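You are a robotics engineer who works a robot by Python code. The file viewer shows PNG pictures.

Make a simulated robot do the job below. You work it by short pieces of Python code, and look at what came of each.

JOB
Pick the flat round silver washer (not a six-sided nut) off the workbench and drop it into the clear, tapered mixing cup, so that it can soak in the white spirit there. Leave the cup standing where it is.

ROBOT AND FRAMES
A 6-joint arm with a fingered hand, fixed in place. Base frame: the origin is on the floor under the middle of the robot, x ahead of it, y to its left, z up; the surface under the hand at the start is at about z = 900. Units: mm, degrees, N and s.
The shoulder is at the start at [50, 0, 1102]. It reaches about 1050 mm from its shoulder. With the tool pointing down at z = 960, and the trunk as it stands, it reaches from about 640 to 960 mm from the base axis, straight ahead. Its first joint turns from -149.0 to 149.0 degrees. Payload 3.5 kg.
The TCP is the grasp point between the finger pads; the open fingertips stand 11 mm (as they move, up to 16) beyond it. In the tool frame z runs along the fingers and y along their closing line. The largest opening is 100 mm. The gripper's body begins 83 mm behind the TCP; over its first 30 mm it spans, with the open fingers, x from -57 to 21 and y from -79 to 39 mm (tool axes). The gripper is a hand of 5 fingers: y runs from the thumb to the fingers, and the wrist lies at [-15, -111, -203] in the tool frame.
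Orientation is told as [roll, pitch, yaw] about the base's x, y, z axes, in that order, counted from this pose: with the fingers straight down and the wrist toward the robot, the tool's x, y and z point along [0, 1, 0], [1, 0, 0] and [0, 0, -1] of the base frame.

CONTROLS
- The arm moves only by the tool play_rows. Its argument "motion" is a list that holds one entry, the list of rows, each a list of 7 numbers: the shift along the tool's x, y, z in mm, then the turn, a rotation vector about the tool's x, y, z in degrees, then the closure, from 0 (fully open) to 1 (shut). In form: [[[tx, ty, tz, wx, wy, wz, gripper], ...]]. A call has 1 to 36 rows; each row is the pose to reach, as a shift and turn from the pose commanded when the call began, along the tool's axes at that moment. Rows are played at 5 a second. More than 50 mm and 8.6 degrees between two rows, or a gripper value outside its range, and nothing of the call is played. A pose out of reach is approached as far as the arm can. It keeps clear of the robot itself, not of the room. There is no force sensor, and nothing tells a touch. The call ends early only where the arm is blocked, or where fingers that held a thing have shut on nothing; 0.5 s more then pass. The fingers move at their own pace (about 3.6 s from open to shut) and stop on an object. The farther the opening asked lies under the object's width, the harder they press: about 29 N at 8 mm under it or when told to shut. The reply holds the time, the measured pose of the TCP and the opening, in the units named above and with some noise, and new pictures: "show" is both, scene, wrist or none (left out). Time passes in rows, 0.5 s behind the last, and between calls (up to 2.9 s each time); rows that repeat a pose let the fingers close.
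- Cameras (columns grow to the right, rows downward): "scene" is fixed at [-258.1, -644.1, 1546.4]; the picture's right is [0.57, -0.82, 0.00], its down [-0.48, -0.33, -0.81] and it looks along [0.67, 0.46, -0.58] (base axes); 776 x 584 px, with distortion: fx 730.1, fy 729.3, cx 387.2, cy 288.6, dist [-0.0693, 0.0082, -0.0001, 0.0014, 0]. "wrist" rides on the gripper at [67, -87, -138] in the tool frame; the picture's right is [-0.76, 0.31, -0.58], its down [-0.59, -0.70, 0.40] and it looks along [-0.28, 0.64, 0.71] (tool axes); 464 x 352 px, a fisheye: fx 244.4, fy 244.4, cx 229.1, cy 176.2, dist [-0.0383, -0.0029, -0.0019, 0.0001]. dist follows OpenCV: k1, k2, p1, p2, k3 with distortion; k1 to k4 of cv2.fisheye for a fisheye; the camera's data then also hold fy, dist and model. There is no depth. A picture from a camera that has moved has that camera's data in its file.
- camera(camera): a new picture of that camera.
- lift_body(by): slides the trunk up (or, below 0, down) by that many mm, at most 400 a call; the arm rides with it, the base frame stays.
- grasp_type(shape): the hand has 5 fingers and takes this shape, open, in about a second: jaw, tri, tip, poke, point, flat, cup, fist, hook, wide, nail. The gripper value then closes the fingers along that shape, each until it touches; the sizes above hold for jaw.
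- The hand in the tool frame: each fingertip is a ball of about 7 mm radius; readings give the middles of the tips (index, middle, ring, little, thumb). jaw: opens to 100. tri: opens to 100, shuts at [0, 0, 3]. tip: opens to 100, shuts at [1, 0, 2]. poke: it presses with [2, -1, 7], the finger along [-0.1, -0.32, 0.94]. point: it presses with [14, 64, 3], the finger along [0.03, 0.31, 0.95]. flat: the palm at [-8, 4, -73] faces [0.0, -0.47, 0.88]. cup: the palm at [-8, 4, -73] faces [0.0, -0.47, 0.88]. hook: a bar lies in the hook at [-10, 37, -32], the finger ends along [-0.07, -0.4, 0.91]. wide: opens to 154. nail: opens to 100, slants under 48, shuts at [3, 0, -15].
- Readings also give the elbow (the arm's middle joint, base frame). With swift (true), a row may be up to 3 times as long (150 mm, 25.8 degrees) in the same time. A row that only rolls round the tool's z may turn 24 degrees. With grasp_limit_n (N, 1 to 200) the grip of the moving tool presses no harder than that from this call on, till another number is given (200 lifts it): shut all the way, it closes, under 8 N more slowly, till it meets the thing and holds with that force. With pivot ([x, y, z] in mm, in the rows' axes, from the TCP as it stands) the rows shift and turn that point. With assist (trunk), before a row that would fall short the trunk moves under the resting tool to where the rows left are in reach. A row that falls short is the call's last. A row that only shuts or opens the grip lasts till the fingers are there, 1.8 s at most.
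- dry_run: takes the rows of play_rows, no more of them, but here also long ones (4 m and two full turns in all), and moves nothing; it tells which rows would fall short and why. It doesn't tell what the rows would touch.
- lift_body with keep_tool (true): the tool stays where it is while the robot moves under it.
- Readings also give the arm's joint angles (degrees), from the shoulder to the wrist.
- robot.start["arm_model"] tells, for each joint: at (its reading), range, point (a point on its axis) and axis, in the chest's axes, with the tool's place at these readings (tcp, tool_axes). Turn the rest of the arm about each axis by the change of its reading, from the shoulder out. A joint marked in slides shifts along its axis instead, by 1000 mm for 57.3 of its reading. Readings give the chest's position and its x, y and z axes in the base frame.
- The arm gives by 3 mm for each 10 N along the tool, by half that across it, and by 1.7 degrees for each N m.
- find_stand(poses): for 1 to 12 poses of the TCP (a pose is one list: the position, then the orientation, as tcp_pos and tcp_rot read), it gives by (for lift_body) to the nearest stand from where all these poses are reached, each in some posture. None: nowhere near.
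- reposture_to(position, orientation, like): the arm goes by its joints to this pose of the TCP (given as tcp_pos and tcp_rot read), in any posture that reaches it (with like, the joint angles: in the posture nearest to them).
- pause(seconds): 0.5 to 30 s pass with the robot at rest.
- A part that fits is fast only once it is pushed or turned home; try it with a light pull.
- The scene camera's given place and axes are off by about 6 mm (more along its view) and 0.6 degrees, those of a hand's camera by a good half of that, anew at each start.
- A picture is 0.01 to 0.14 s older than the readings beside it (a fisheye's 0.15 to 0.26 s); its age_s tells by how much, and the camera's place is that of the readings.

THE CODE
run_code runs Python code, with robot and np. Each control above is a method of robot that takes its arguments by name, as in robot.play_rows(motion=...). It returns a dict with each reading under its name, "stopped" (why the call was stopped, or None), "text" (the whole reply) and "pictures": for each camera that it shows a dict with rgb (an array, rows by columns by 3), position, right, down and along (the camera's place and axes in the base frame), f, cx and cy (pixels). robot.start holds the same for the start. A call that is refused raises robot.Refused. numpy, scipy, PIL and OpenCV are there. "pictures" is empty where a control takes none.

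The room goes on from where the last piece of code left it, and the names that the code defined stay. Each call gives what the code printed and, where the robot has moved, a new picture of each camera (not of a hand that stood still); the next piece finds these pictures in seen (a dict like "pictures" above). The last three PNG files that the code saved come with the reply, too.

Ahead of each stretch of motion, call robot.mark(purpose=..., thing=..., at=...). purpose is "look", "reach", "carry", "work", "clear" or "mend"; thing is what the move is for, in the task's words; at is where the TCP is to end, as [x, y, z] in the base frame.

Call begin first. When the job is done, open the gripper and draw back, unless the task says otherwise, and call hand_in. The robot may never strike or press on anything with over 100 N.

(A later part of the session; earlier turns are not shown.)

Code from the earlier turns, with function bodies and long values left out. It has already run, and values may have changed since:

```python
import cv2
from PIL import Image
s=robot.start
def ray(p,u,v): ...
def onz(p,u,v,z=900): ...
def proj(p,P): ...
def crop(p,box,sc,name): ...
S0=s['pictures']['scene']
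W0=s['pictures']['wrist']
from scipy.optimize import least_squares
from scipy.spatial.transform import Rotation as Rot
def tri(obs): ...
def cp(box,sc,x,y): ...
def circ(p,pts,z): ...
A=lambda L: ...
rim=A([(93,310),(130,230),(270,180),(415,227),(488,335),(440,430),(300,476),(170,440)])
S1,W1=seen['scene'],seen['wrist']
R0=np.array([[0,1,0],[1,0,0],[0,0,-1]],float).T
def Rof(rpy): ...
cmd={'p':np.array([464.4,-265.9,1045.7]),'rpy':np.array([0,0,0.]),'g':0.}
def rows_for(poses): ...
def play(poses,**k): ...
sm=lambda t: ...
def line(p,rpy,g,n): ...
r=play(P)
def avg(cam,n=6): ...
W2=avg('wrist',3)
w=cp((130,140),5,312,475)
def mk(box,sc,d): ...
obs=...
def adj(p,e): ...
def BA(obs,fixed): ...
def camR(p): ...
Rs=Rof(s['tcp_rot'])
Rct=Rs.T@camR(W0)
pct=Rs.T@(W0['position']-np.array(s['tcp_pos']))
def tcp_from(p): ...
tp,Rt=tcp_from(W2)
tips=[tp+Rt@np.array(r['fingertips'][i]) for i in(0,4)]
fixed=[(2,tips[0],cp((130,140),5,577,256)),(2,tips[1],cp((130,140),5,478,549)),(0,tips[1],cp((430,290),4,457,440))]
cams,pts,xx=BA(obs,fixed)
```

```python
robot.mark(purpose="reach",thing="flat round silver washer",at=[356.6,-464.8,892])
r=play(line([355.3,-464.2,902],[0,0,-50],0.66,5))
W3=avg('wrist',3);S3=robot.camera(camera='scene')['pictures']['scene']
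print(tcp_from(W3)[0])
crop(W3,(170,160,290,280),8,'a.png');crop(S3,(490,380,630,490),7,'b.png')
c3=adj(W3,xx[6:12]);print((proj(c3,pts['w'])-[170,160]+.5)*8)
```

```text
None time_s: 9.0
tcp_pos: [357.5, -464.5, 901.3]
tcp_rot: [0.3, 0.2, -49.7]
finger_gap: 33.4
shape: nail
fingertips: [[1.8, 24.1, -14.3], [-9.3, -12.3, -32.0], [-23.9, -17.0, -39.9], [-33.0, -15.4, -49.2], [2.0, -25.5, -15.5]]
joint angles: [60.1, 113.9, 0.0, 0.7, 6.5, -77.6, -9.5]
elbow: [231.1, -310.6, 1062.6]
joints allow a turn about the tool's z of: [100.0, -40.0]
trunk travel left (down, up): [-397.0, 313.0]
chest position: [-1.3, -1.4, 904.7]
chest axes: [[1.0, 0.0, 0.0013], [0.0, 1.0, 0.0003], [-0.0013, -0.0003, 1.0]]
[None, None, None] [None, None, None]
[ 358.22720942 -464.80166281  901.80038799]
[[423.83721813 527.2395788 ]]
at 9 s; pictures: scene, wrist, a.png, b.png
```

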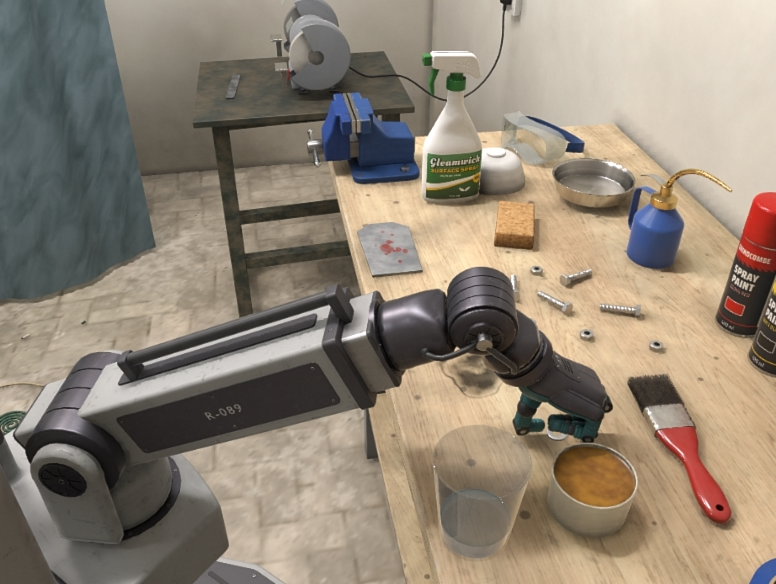

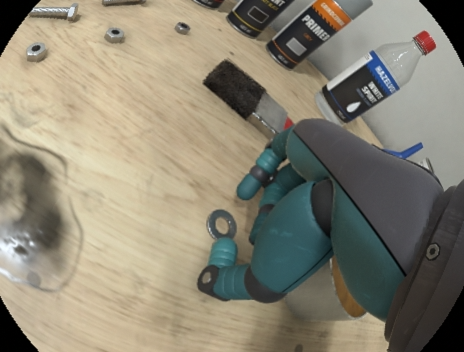

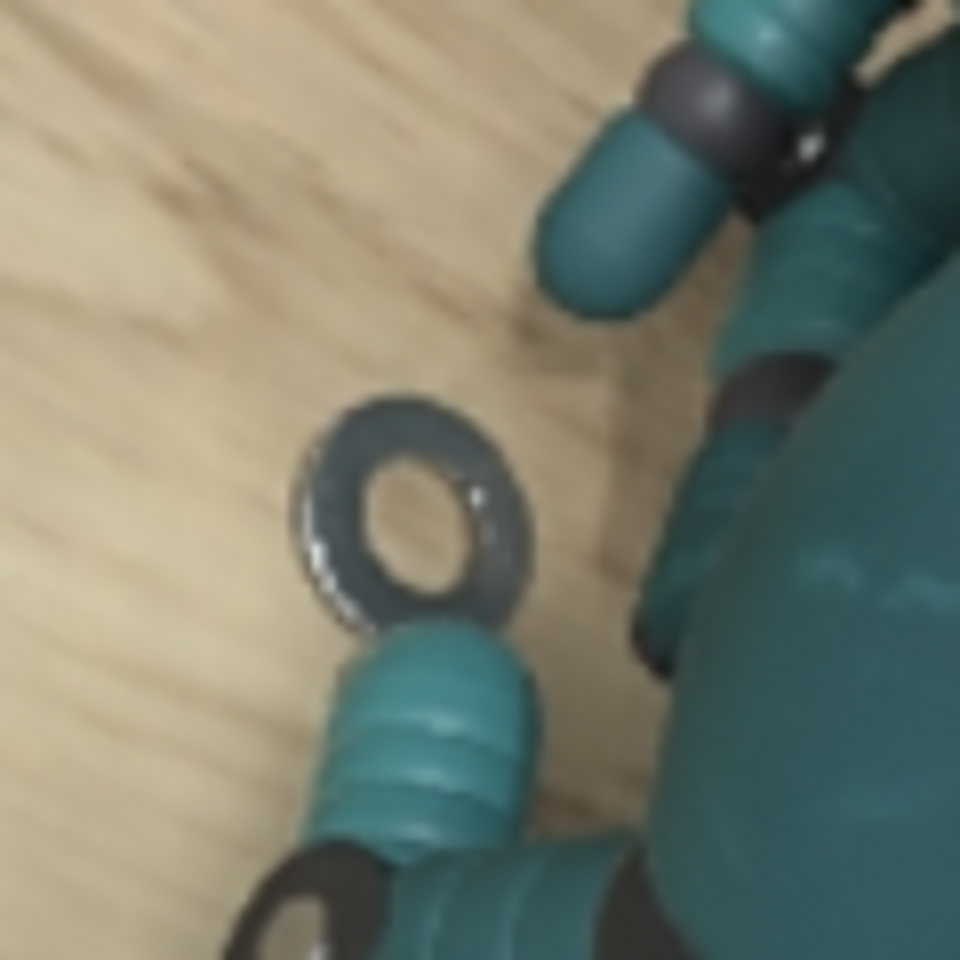

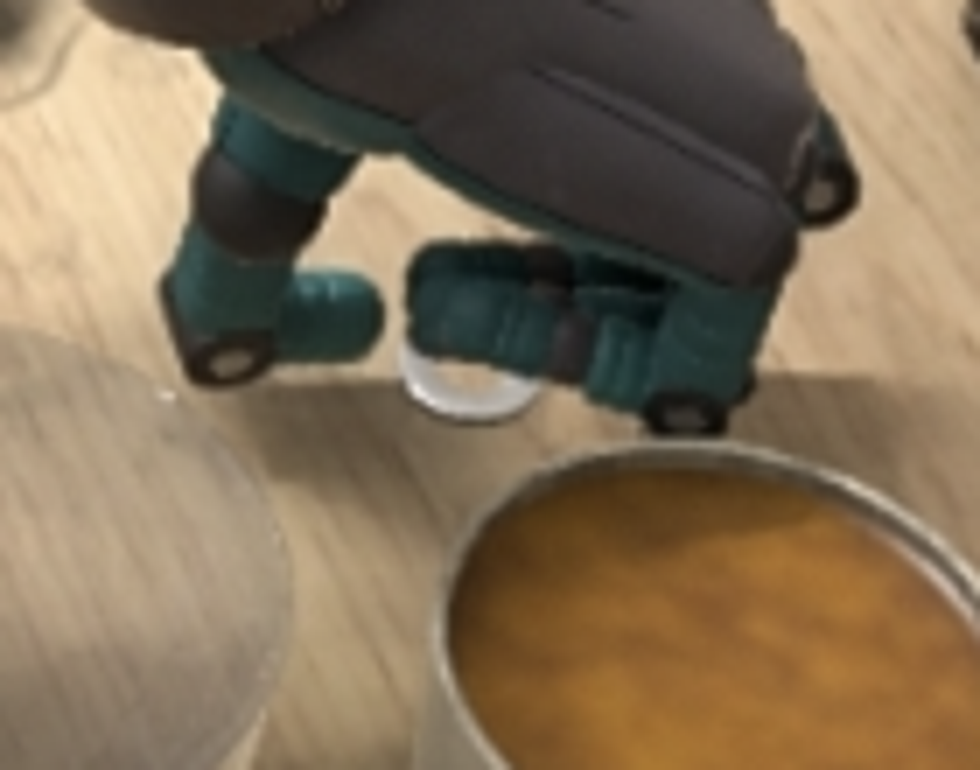

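```python
r=play(line([354.6,-463.9,890.5],[0,0,-50],0.66,3))
W4=avg('wrist',2)
print(tcp_from(W4)[0])
crop(W4,(170,160,290,280),8,'a.png')
c4=adj(W4,xx[6:12]);print((proj(c4,pts['w'])-[170,160]+.5)*8)
```

```text
None time_s: 10.0
tcp_pos: [355.6, -464.7, 893.2]
tcp_rot: [0.4, -0.3, -49.8]
finger_gap: 34.8
shape: nail
fingertips: [[1.9, 24.1, -14.1], [-9.3, -12.3, -32.0], [-23.9, -17.0, -39.9], [-33.0, -15.4, -49.2], [2.0, -25.5, -15.5]]
joint angles: [60.2, 113.0, 0.0, 0.4, 6.7, -76.3, -9.7]
elbow: [223.3, -306.0, 1057.8]
joints allow a turn about the tool's z of: [100.0, -40.0]
trunk travel left (down, up): [-397.0, 313.0]
chest position: [-1.6, -1.1, 904.9]
chest axes: [[1.0, 0.0, 0.0016], [0.0, 1.0, 0.0], [-0.0016, 0.0, 1.0]]
[None, None] [None, None]
[ 355.62135415 -465.67794456  892.74632151]
[[463.75357246 474.27021141]]
at 10 s; pictures: scene, wrist, a.png
```

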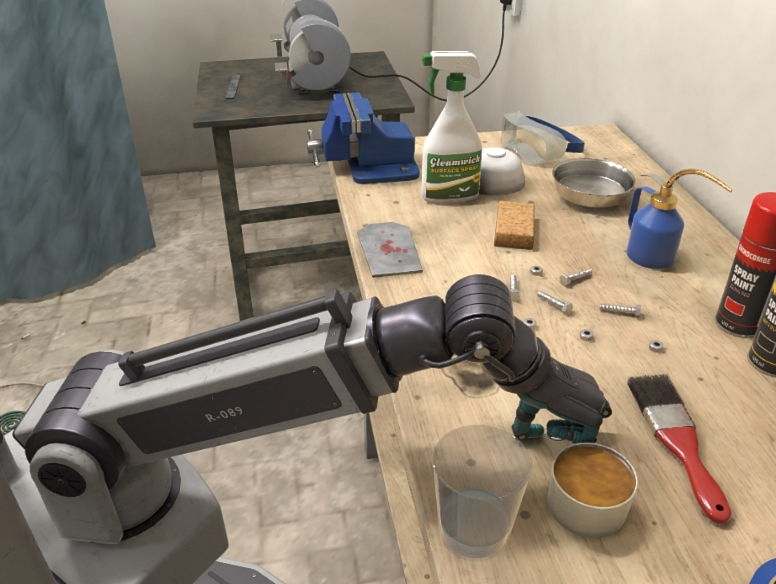

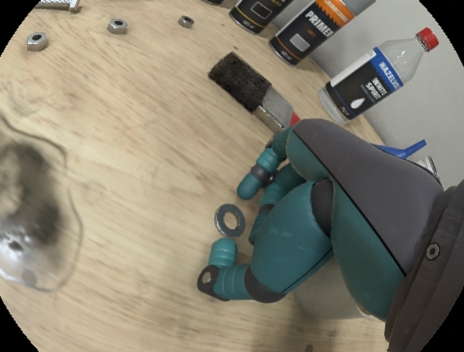

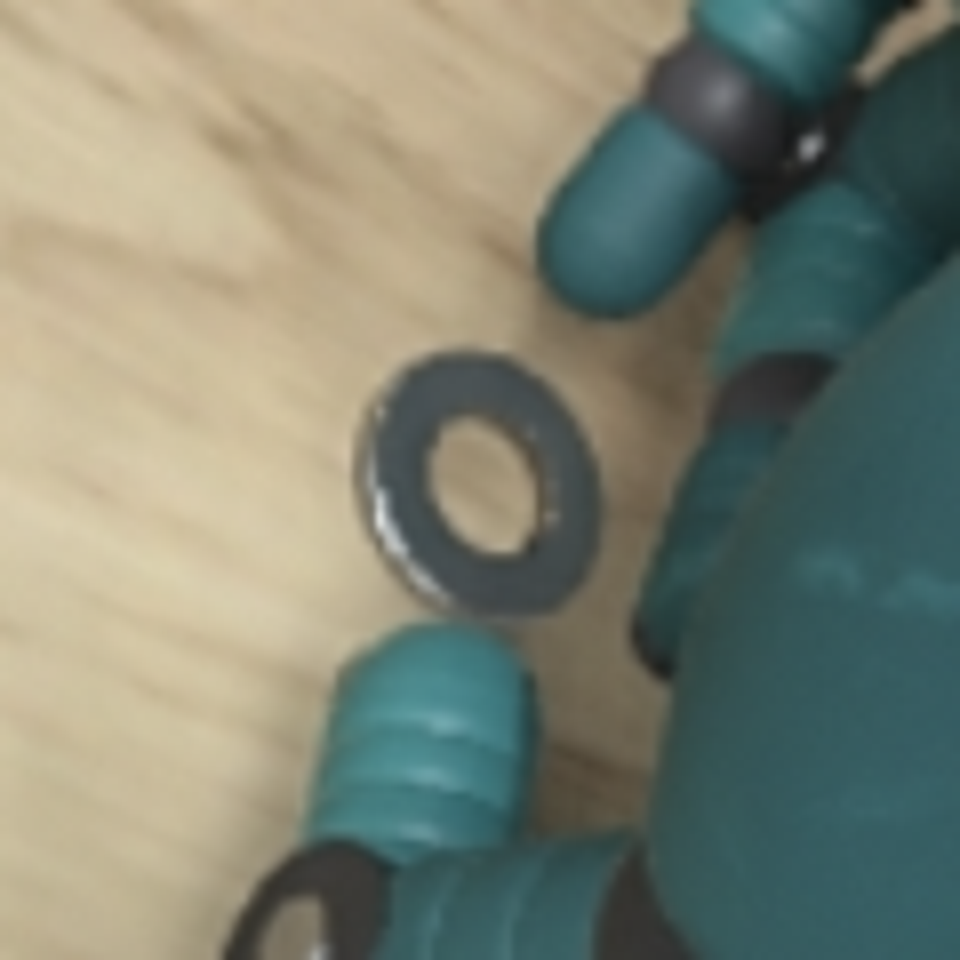

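```python
r=play([(cmd['p'],cmd['rpy'],1.0)]*2,grasp_limit_n=5)
W5=avg('wrist',2)
crop(W5,(170,160,290,280),8,'a.png')
```

```text
None time_s: 12.1
tcp_pos: [356.0, -464.5, 893.1]
tcp_rot: [0.3, -0.2, -49.8]
finger_gap: 16.7
shape: nail
fingertips: [[3.6, 15.1, -14.6], [-7.9, -15.1, -39.3], [-23.4, -17.5, -47.0], [-31.7, -17.0, -56.2], [1.6, -17.0, -14.4]]
joint angles: [60.1, 113.0, 0.0, 0.5, 6.6, -76.4, -9.7]
elbow: [227.8, -310.2, 1058.3]
joints allow a turn about the tool's z of: [100.0, -40.0]
trunk travel left (down, up): [-397.0, 313.0]
chest position: [-1.5, -1.0, 904.7]
chest axes: [[1.0, 0.0, 0.0015], [0.0, 1.0, -0.0001], [-0.0015, 0.0001, 1.0]]
[None, None] [None, None]
at 12 s; pictures: scene, wrist, a.png
```

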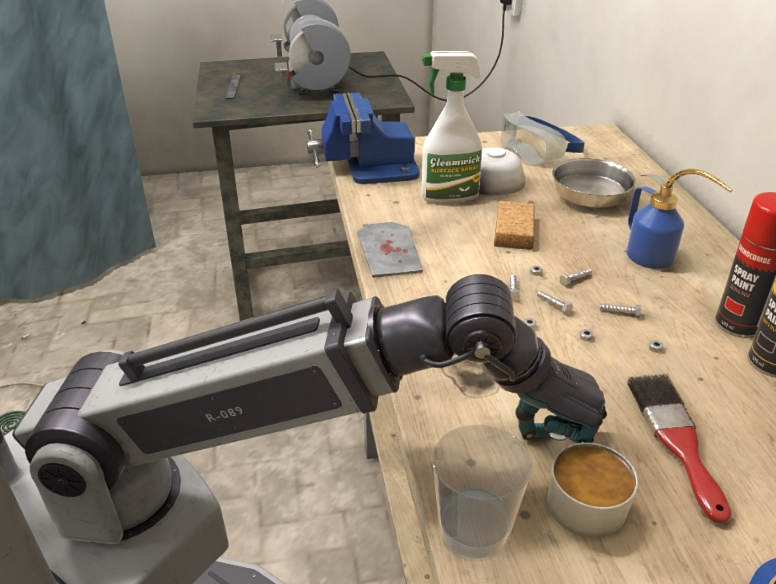

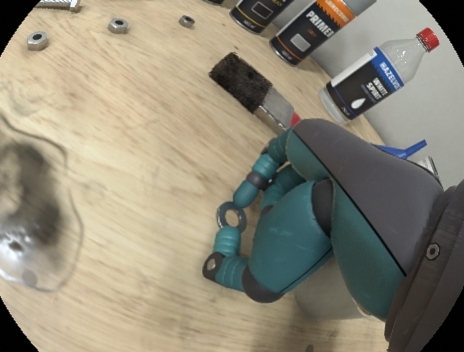

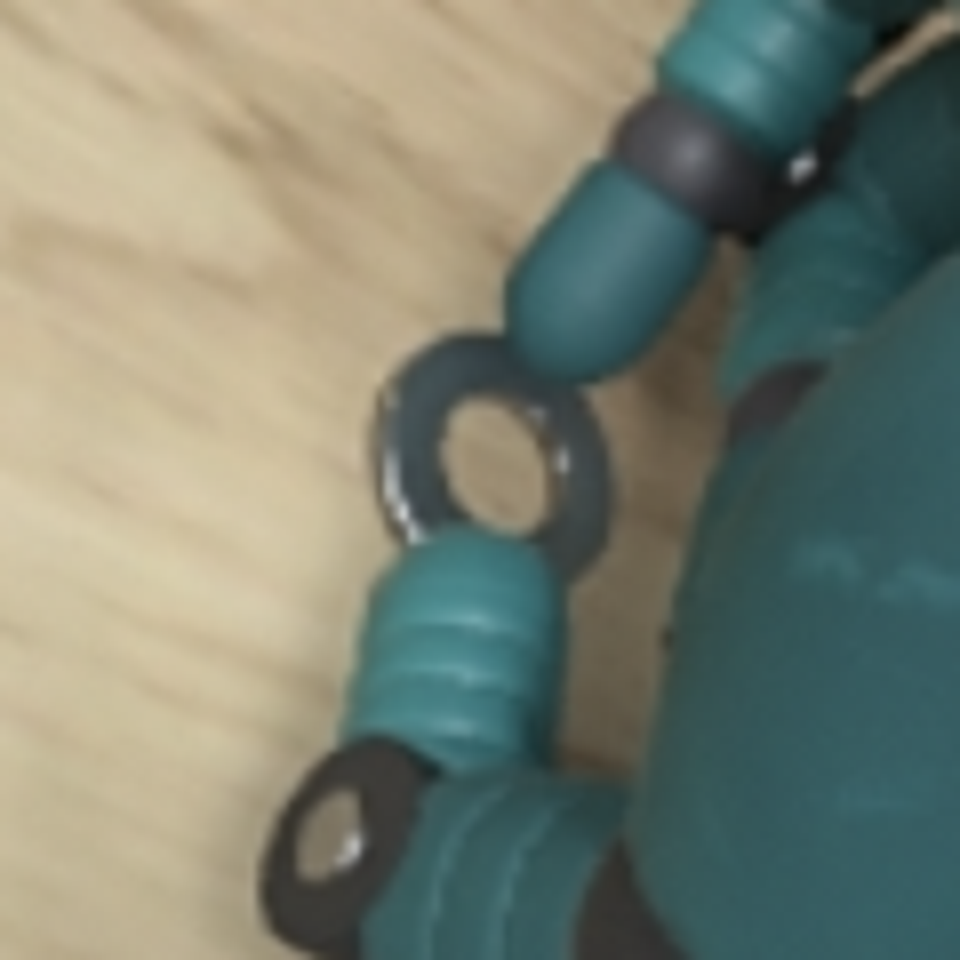

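```python
robot.mark(purpose="carry",thing="flat round silver washer",at=[182,-449,1015])
r=play([(cmd['p']+[0,0,8*i],cmd['rpy'],1.0) for i in range(1,6)])
W6=avg('wrist',2)
crop(W6,(170,160,290,280),8,'a.png')
Sc=cams[0]
print('bottom',circ(Sc,A([(130,645),(180,692),(260,714),(340,698),(385,650)]),900))
for z in (995,1000,1005,1010,1015): print('rim',z,circ(Sc,rim,z))
```

```text
None time_s: 13.5
tcp_pos: [355.3, -463.1, 931.4]
tcp_rot: [0.4, 0.0, -49.9]
finger_gap: 14.8
shape: nail
fingertips: [[3.3, 14.2, -15.0], [-7.9, -15.2, -42.3], [-22.9, -17.9, -49.3], [-32.5, -16.8, -57.3], [2.9, -16.0, -14.9]]
joint angles: [60.1, 117.1, 0.0, 1.3, 6.5, -80.7, -9.2]
elbow: [227.9, -309.0, 1090.9]
joints allow a turn about the tool's z of: [90.0, -40.0]
trunk travel left (down, up): [-397.0, 313.0]
chest position: [-1.3, -1.3, 904.7]
chest axes: [[1.0, 0.0, 0.0014], [0.0, 1.0, 0.0002], [-0.0014, -0.0002, 1.0]]
[None, None] [None, None]
bottom (array([ 183.1, -448.1,   36.9]), np.float64(0.31))
rim 995 (array([ 192.1, -444.4,   47.4]), np.float64(1.2))
rim 1000 (array([ 188.1, -446.2,   47. ]), np.float64(1.19))
rim 1005 (array([ 184. , -448. ,   46.5]), np.float64(1.18))
rim 1010 (array([ 179.9, -449.8,   46.1]), np.float64(1.17))
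rim 1015 (array([ 175.9, -451.6,   45.7]), np.float64(1.16))
at 14 s; pictures: scene, wrist, a.png
```

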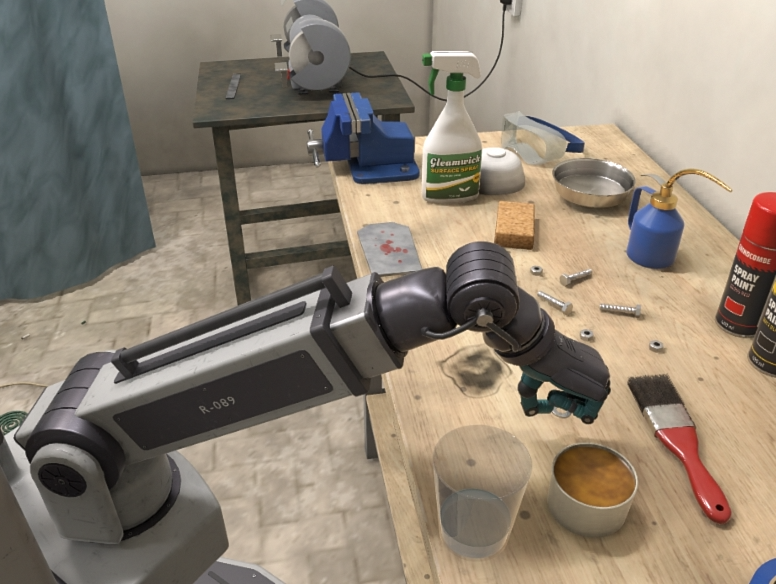

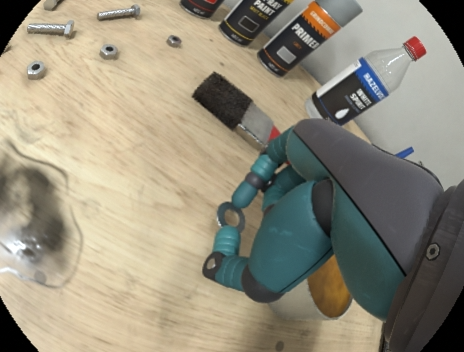

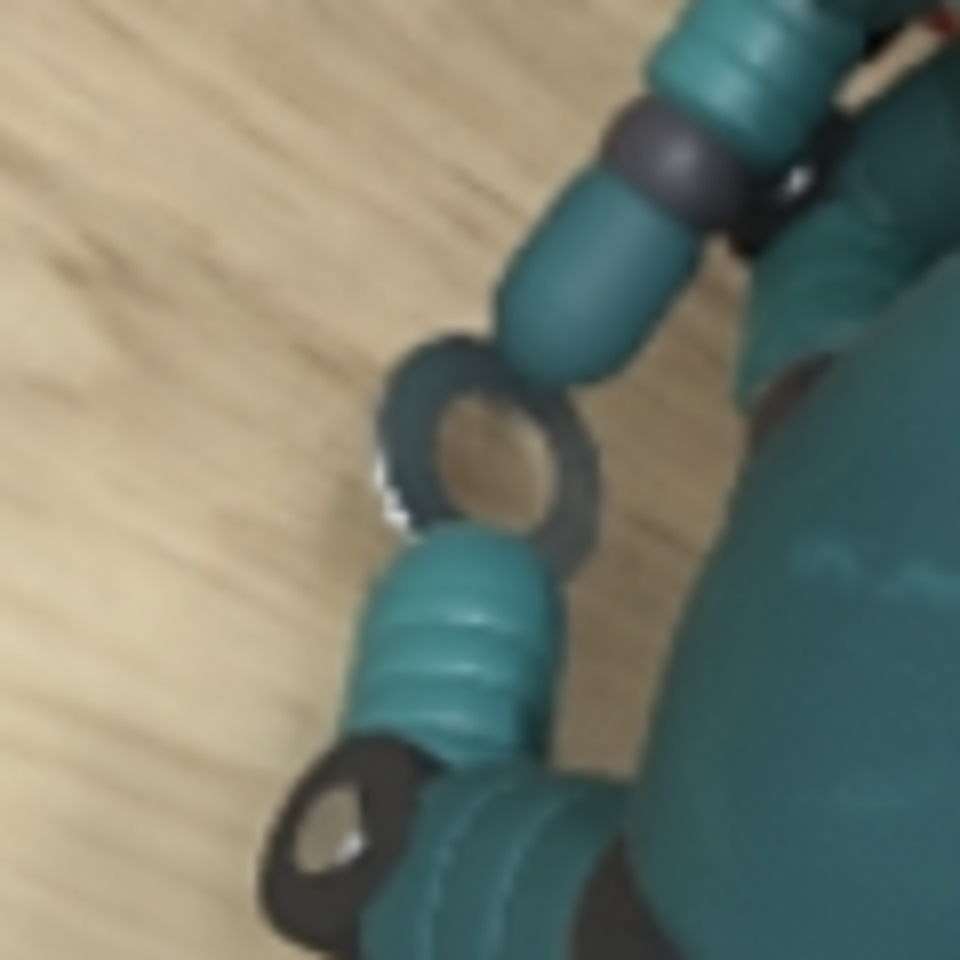

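```python
B=np.array([cmd['p'],[354.6,-463.9,1030],[270,-457,1060],[180,-450.5,1016]])
def bez(t): return (1-t)**3*B[0]+3*t*(1-t)**2*B[1]+3*t*t*(1-t)*B[2]+t**3*B[3]
n=20
P=[(bez(sm(i/n)),[0,0,-50],1.0) for i in range(1,n+1)]
d=robot.dry_run(motion=[rows_for(P)]);print(d['text'])
if 'every row is in reach' in d['text']:
    r=play(P)
    W7=avg('wrist',2);S7=robot.camera(camera='scene')['pictures']['scene']
    im=cv2.resize(W7['rgb'][110:340,110:340],None,fx=4,fy=4,interpolation=cv2.INTER_CUBIC)
    c7=adj(W7,xx[6:12])
    for z,rr in((1006,46.5),(900,37)):
        for q in proj(c7,[[183+rr*np.cos(a),-448+rr*np.sin(a),z] for a in np.linspace(0,6.28,25)]):
            cv2.circle(im,tuple(map(int,(q-110+.5)*4)),2,(255,0,0),-1)
    Image.fromarray(im).save('a.png');crop(S7,(400,380,600,580),4,'b.png')
```

```text
every row is in reach
fingertips at the last pose, as now bent (base frame): [[193.0, -460.0, 1030.0], [166.0, -444.0, 1058.0], [152.0, -451.0, 1065.0], [146.0, -458.0, 1073.0], [173.0, -436.0, 1031.0]]
None time_s: 17.8
tcp_pos: [181.8, -449.6, 1015.6]
tcp_rot: [0.0, -0.2, -50.1]
finger_gap: 14.8
shape: nail
fingertips: [[3.3, 14.2, -15.0], [-7.9, -15.2, -42.3], [-22.9, -17.9, -49.3], [-32.5, -16.8, -57.3], [2.9, -16.0, -14.9]]
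joint angles: [82.3, 129.8, 0.0, 0.6, 18.7, -96.8, -24.3]
elbow: [91.5, -299.2, 1153.8]
joints allow a turn about the tool's z of: [10.0, -20.0]
trunk travel left (down, up): [-397.0, 313.0]
chest position: [-1.9, 0.4, 903.2]
chest axes: [[1.0, 0.0, 0.0017], [0.0, 1.0, 0.0002], [-0.0017, -0.0002, 1.0]]
[None, None] [None, None]
at 18 s; pictures: scene, wrist, a.png, b.png
```

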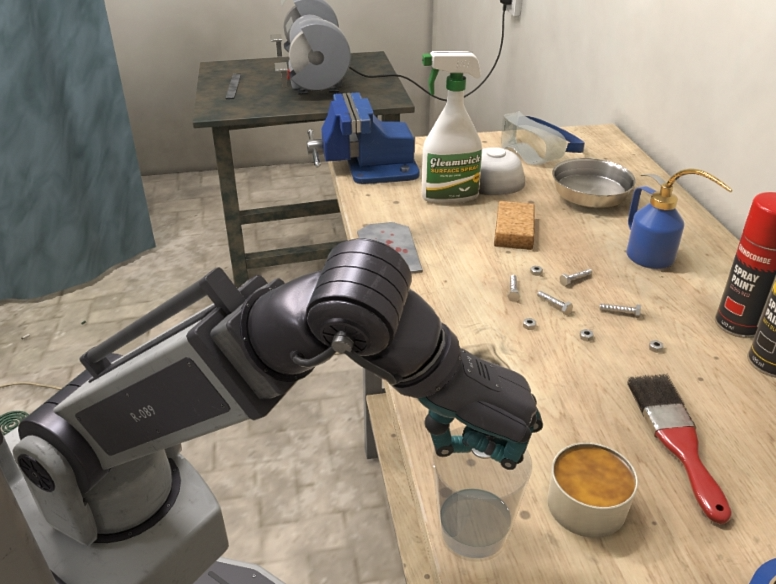

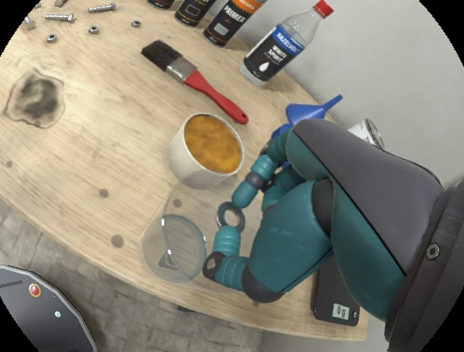

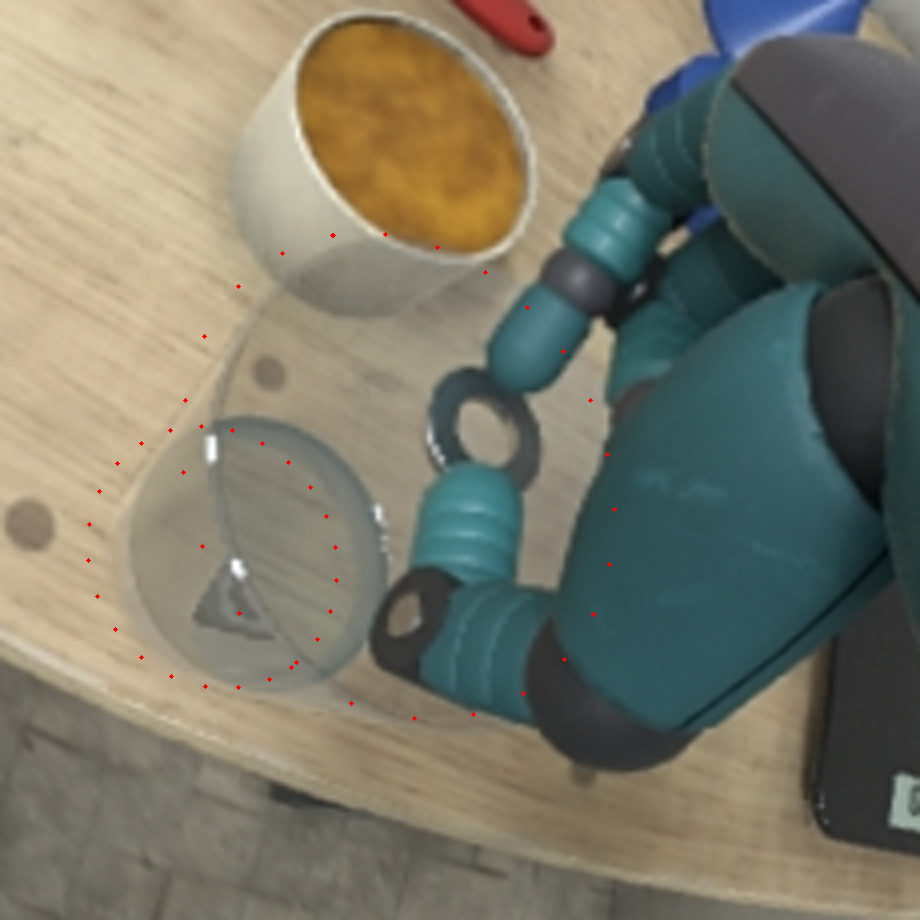

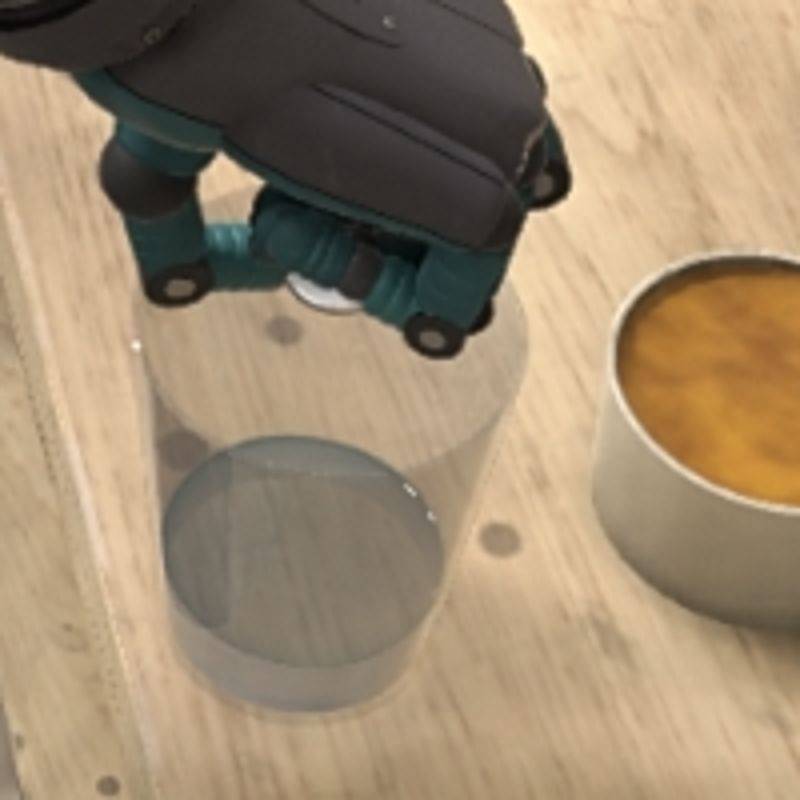

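```python
robot.mark(purpose="clear",thing="flat round silver washer",at=[181,-450,1016])
r=play([(cmd['p'],cmd['rpy'],0.6)]*2)
W8=avg('wrist',2);S8=robot.camera(camera='scene')['pictures']['scene']
crop(W8,(110,140,310,340),4,'a.png');crop(S8,(400,380,600,580),4,'b.png')
```

```text
None time_s: 19.6
tcp_pos: [181.9, -449.6, 1015.7]
tcp_rot: [-0.1, -0.2, -50.1]
finger_gap: 40.3
shape: nail
fingertips: [[1.1, 27.2, -14.1], [-9.3, -12.7, -31.9], [-22.5, -16.7, -41.0], [-33.4, -15.9, -49.5], [2.0, -27.9, -14.3]]
joint angles: [82.2, 129.8, 0.0, 0.6, 18.6, -96.8, -24.3]
elbow: [91.9, -297.2, 1156.7]
joints allow a turn about the tool's z of: [10.0, -20.0]
trunk travel left (down, up): [-397.0, 313.0]
chest position: [-1.8, 0.4, 903.2]
chest axes: [[1.0, 0.0, 0.0017], [0.0, 1.0, 0.0002], [-0.0017, -0.0002, 1.0]]
[None, None] [None, None]
at 20 s; pictures: scene, wrist, a.png, b.png
```

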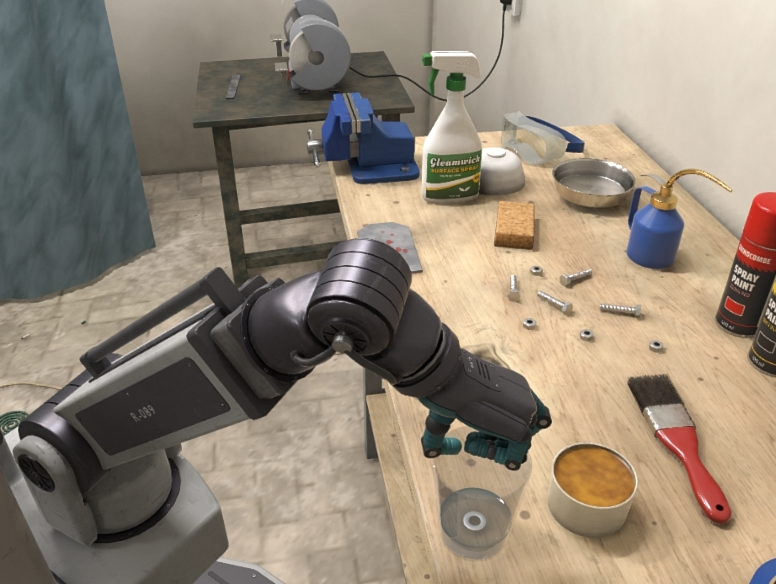

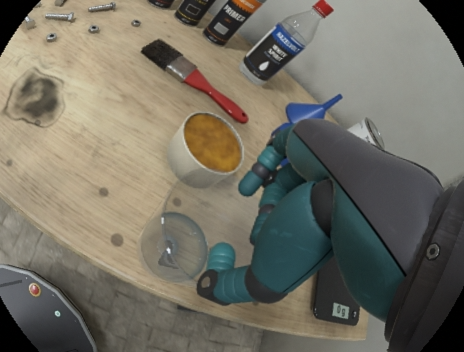

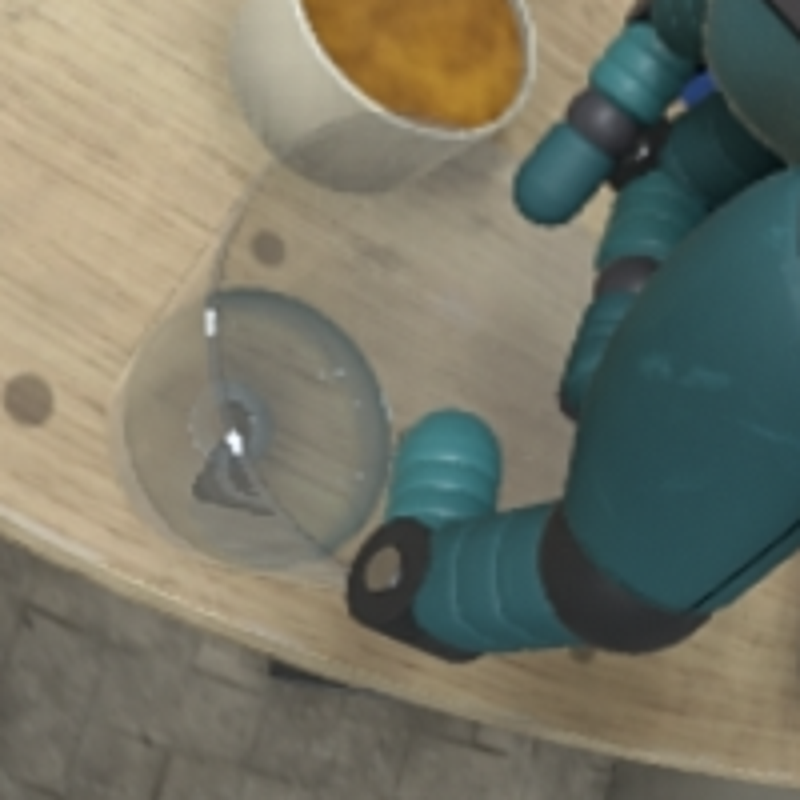

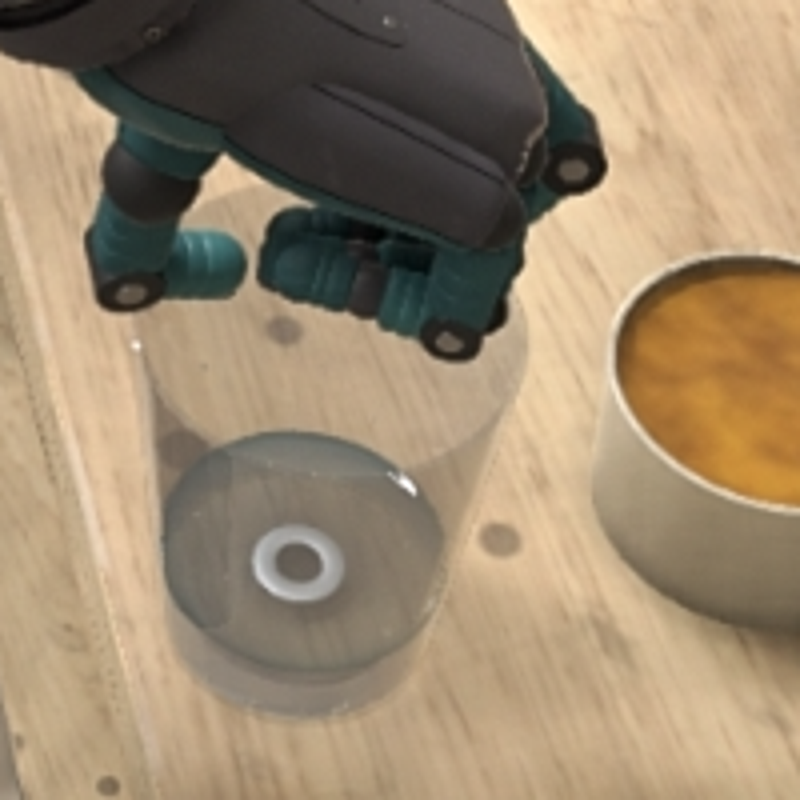

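```python
robot.mark(purpose="clear",thing="clear tapered mixing cup",at=[315,-440,1110])
B=np.array([cmd['p'],[182,-452,1075],[245,-448,1100],[315,-440,1110]])
n=10
P=[(bez(sm(i/n)),[0,0,-50],0.6*min(1,(n-i)/7)) for i in range(1,n+1)]
d=robot.dry_run(motion=[rows_for(P)]);print(d['text'])
if 'every row is in reach' in d['text']:
    r=play(P)
    S9=robot.camera(camera='scene')['pictures']['scene'];crop(S9,(410,380,670,584),4,'a.png')
    print(tri([(adj(W8,xx[6:12]),*cp((110,140),4,230,425)),(Sc,*cp((400,380),4,298,563))]))
```

```text
every row is in reach
fingertips at the last pose, as now bent (base frame): [[335.0, -459.0, 1124.0], [302.0, -437.0, 1142.0], [288.0, -442.0, 1151.0], [281.0, -449.0, 1159.0], [300.0, -417.0, 1124.0]]
None time_s: 22.1
tcp_pos: [316.7, -440.3, 1108.9]
tcp_rot: [-0.1, -0.2, -50.2]
finger_gap: 87.5
shape: nail
fingertips: [[0.5, 50.2, 1.0], [-9.3, -12.7, -31.9], [-22.5, -16.7, -41.0], [-32.6, -15.9, -48.3], [0.1, -50.7, 2.9]]
joint angles: [63.0, 134.9, 0.0, 5.6, 7.6, -98.5, -9.2]
elbow: [205.8, -298.8, 1241.2]
joints allow a turn about the tool's z of: [70.0, -40.0]
trunk travel left (down, up): [-397.0, 313.0]
chest position: [-1.6, 0.4, 903.2]
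chest axes: [[1.0, 0.0, 0.0014], [0.0, 1.0, 0.0002], [-0.0014, -0.0002, 1.0]]
(array([ 184.11355043, -447.91118346,  911.04311564]), [np.float64(0.00048272246658984433), np.float64(0.00048272246657664477)])
at 22 s; pictures: scene, wrist, a.png
```

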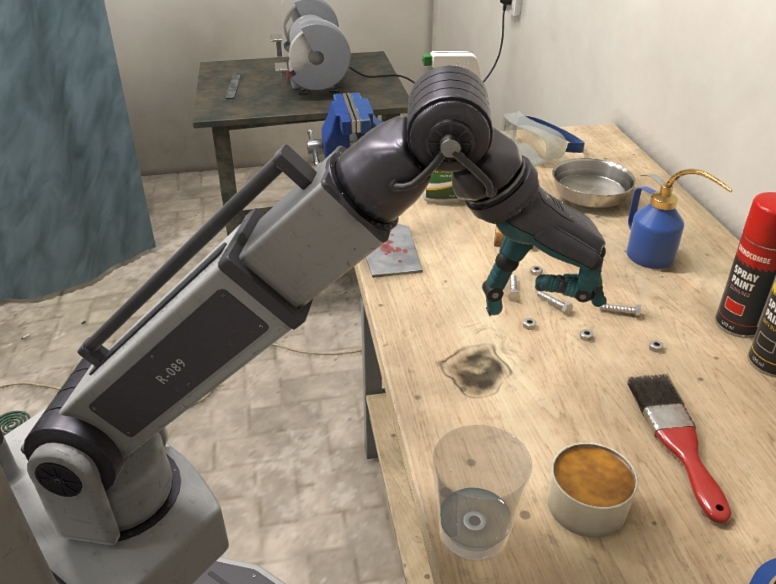

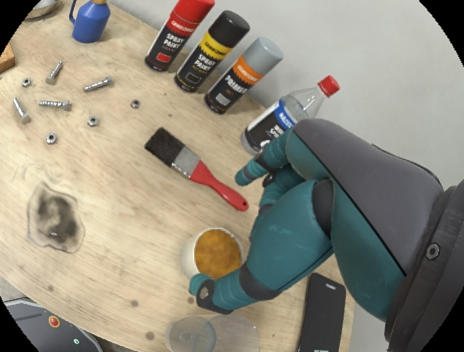

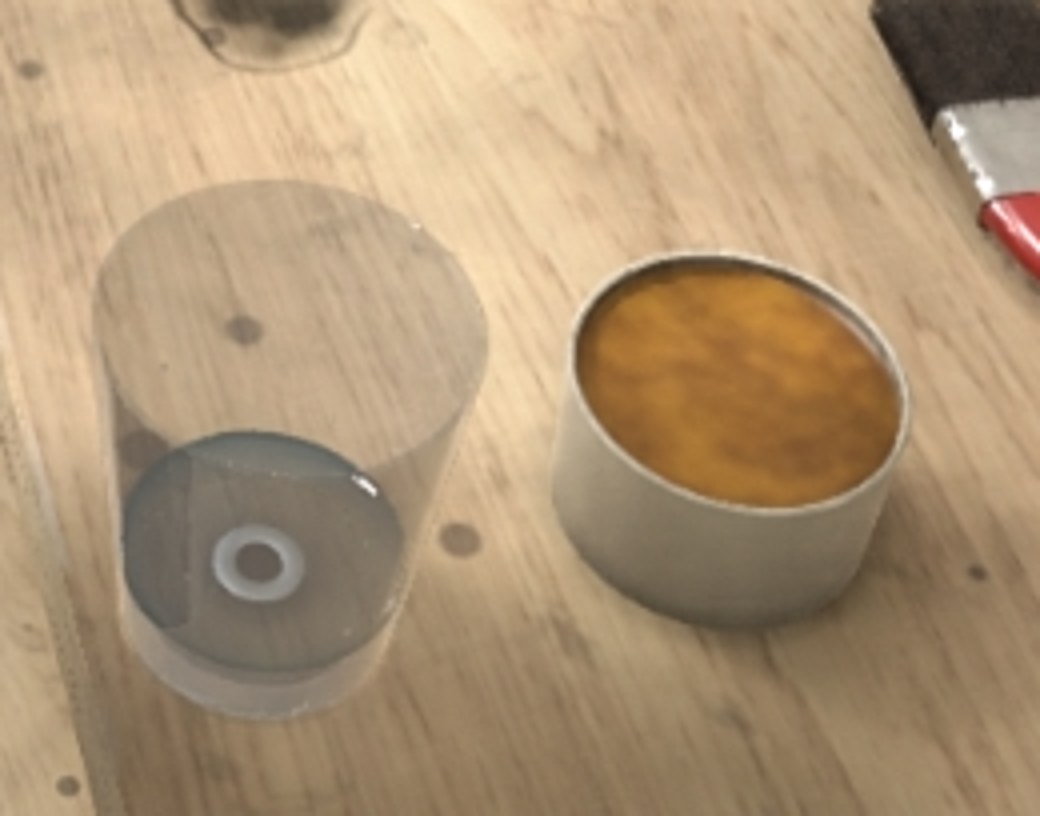

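Request:
hand_in()

```text
Handed in.
```

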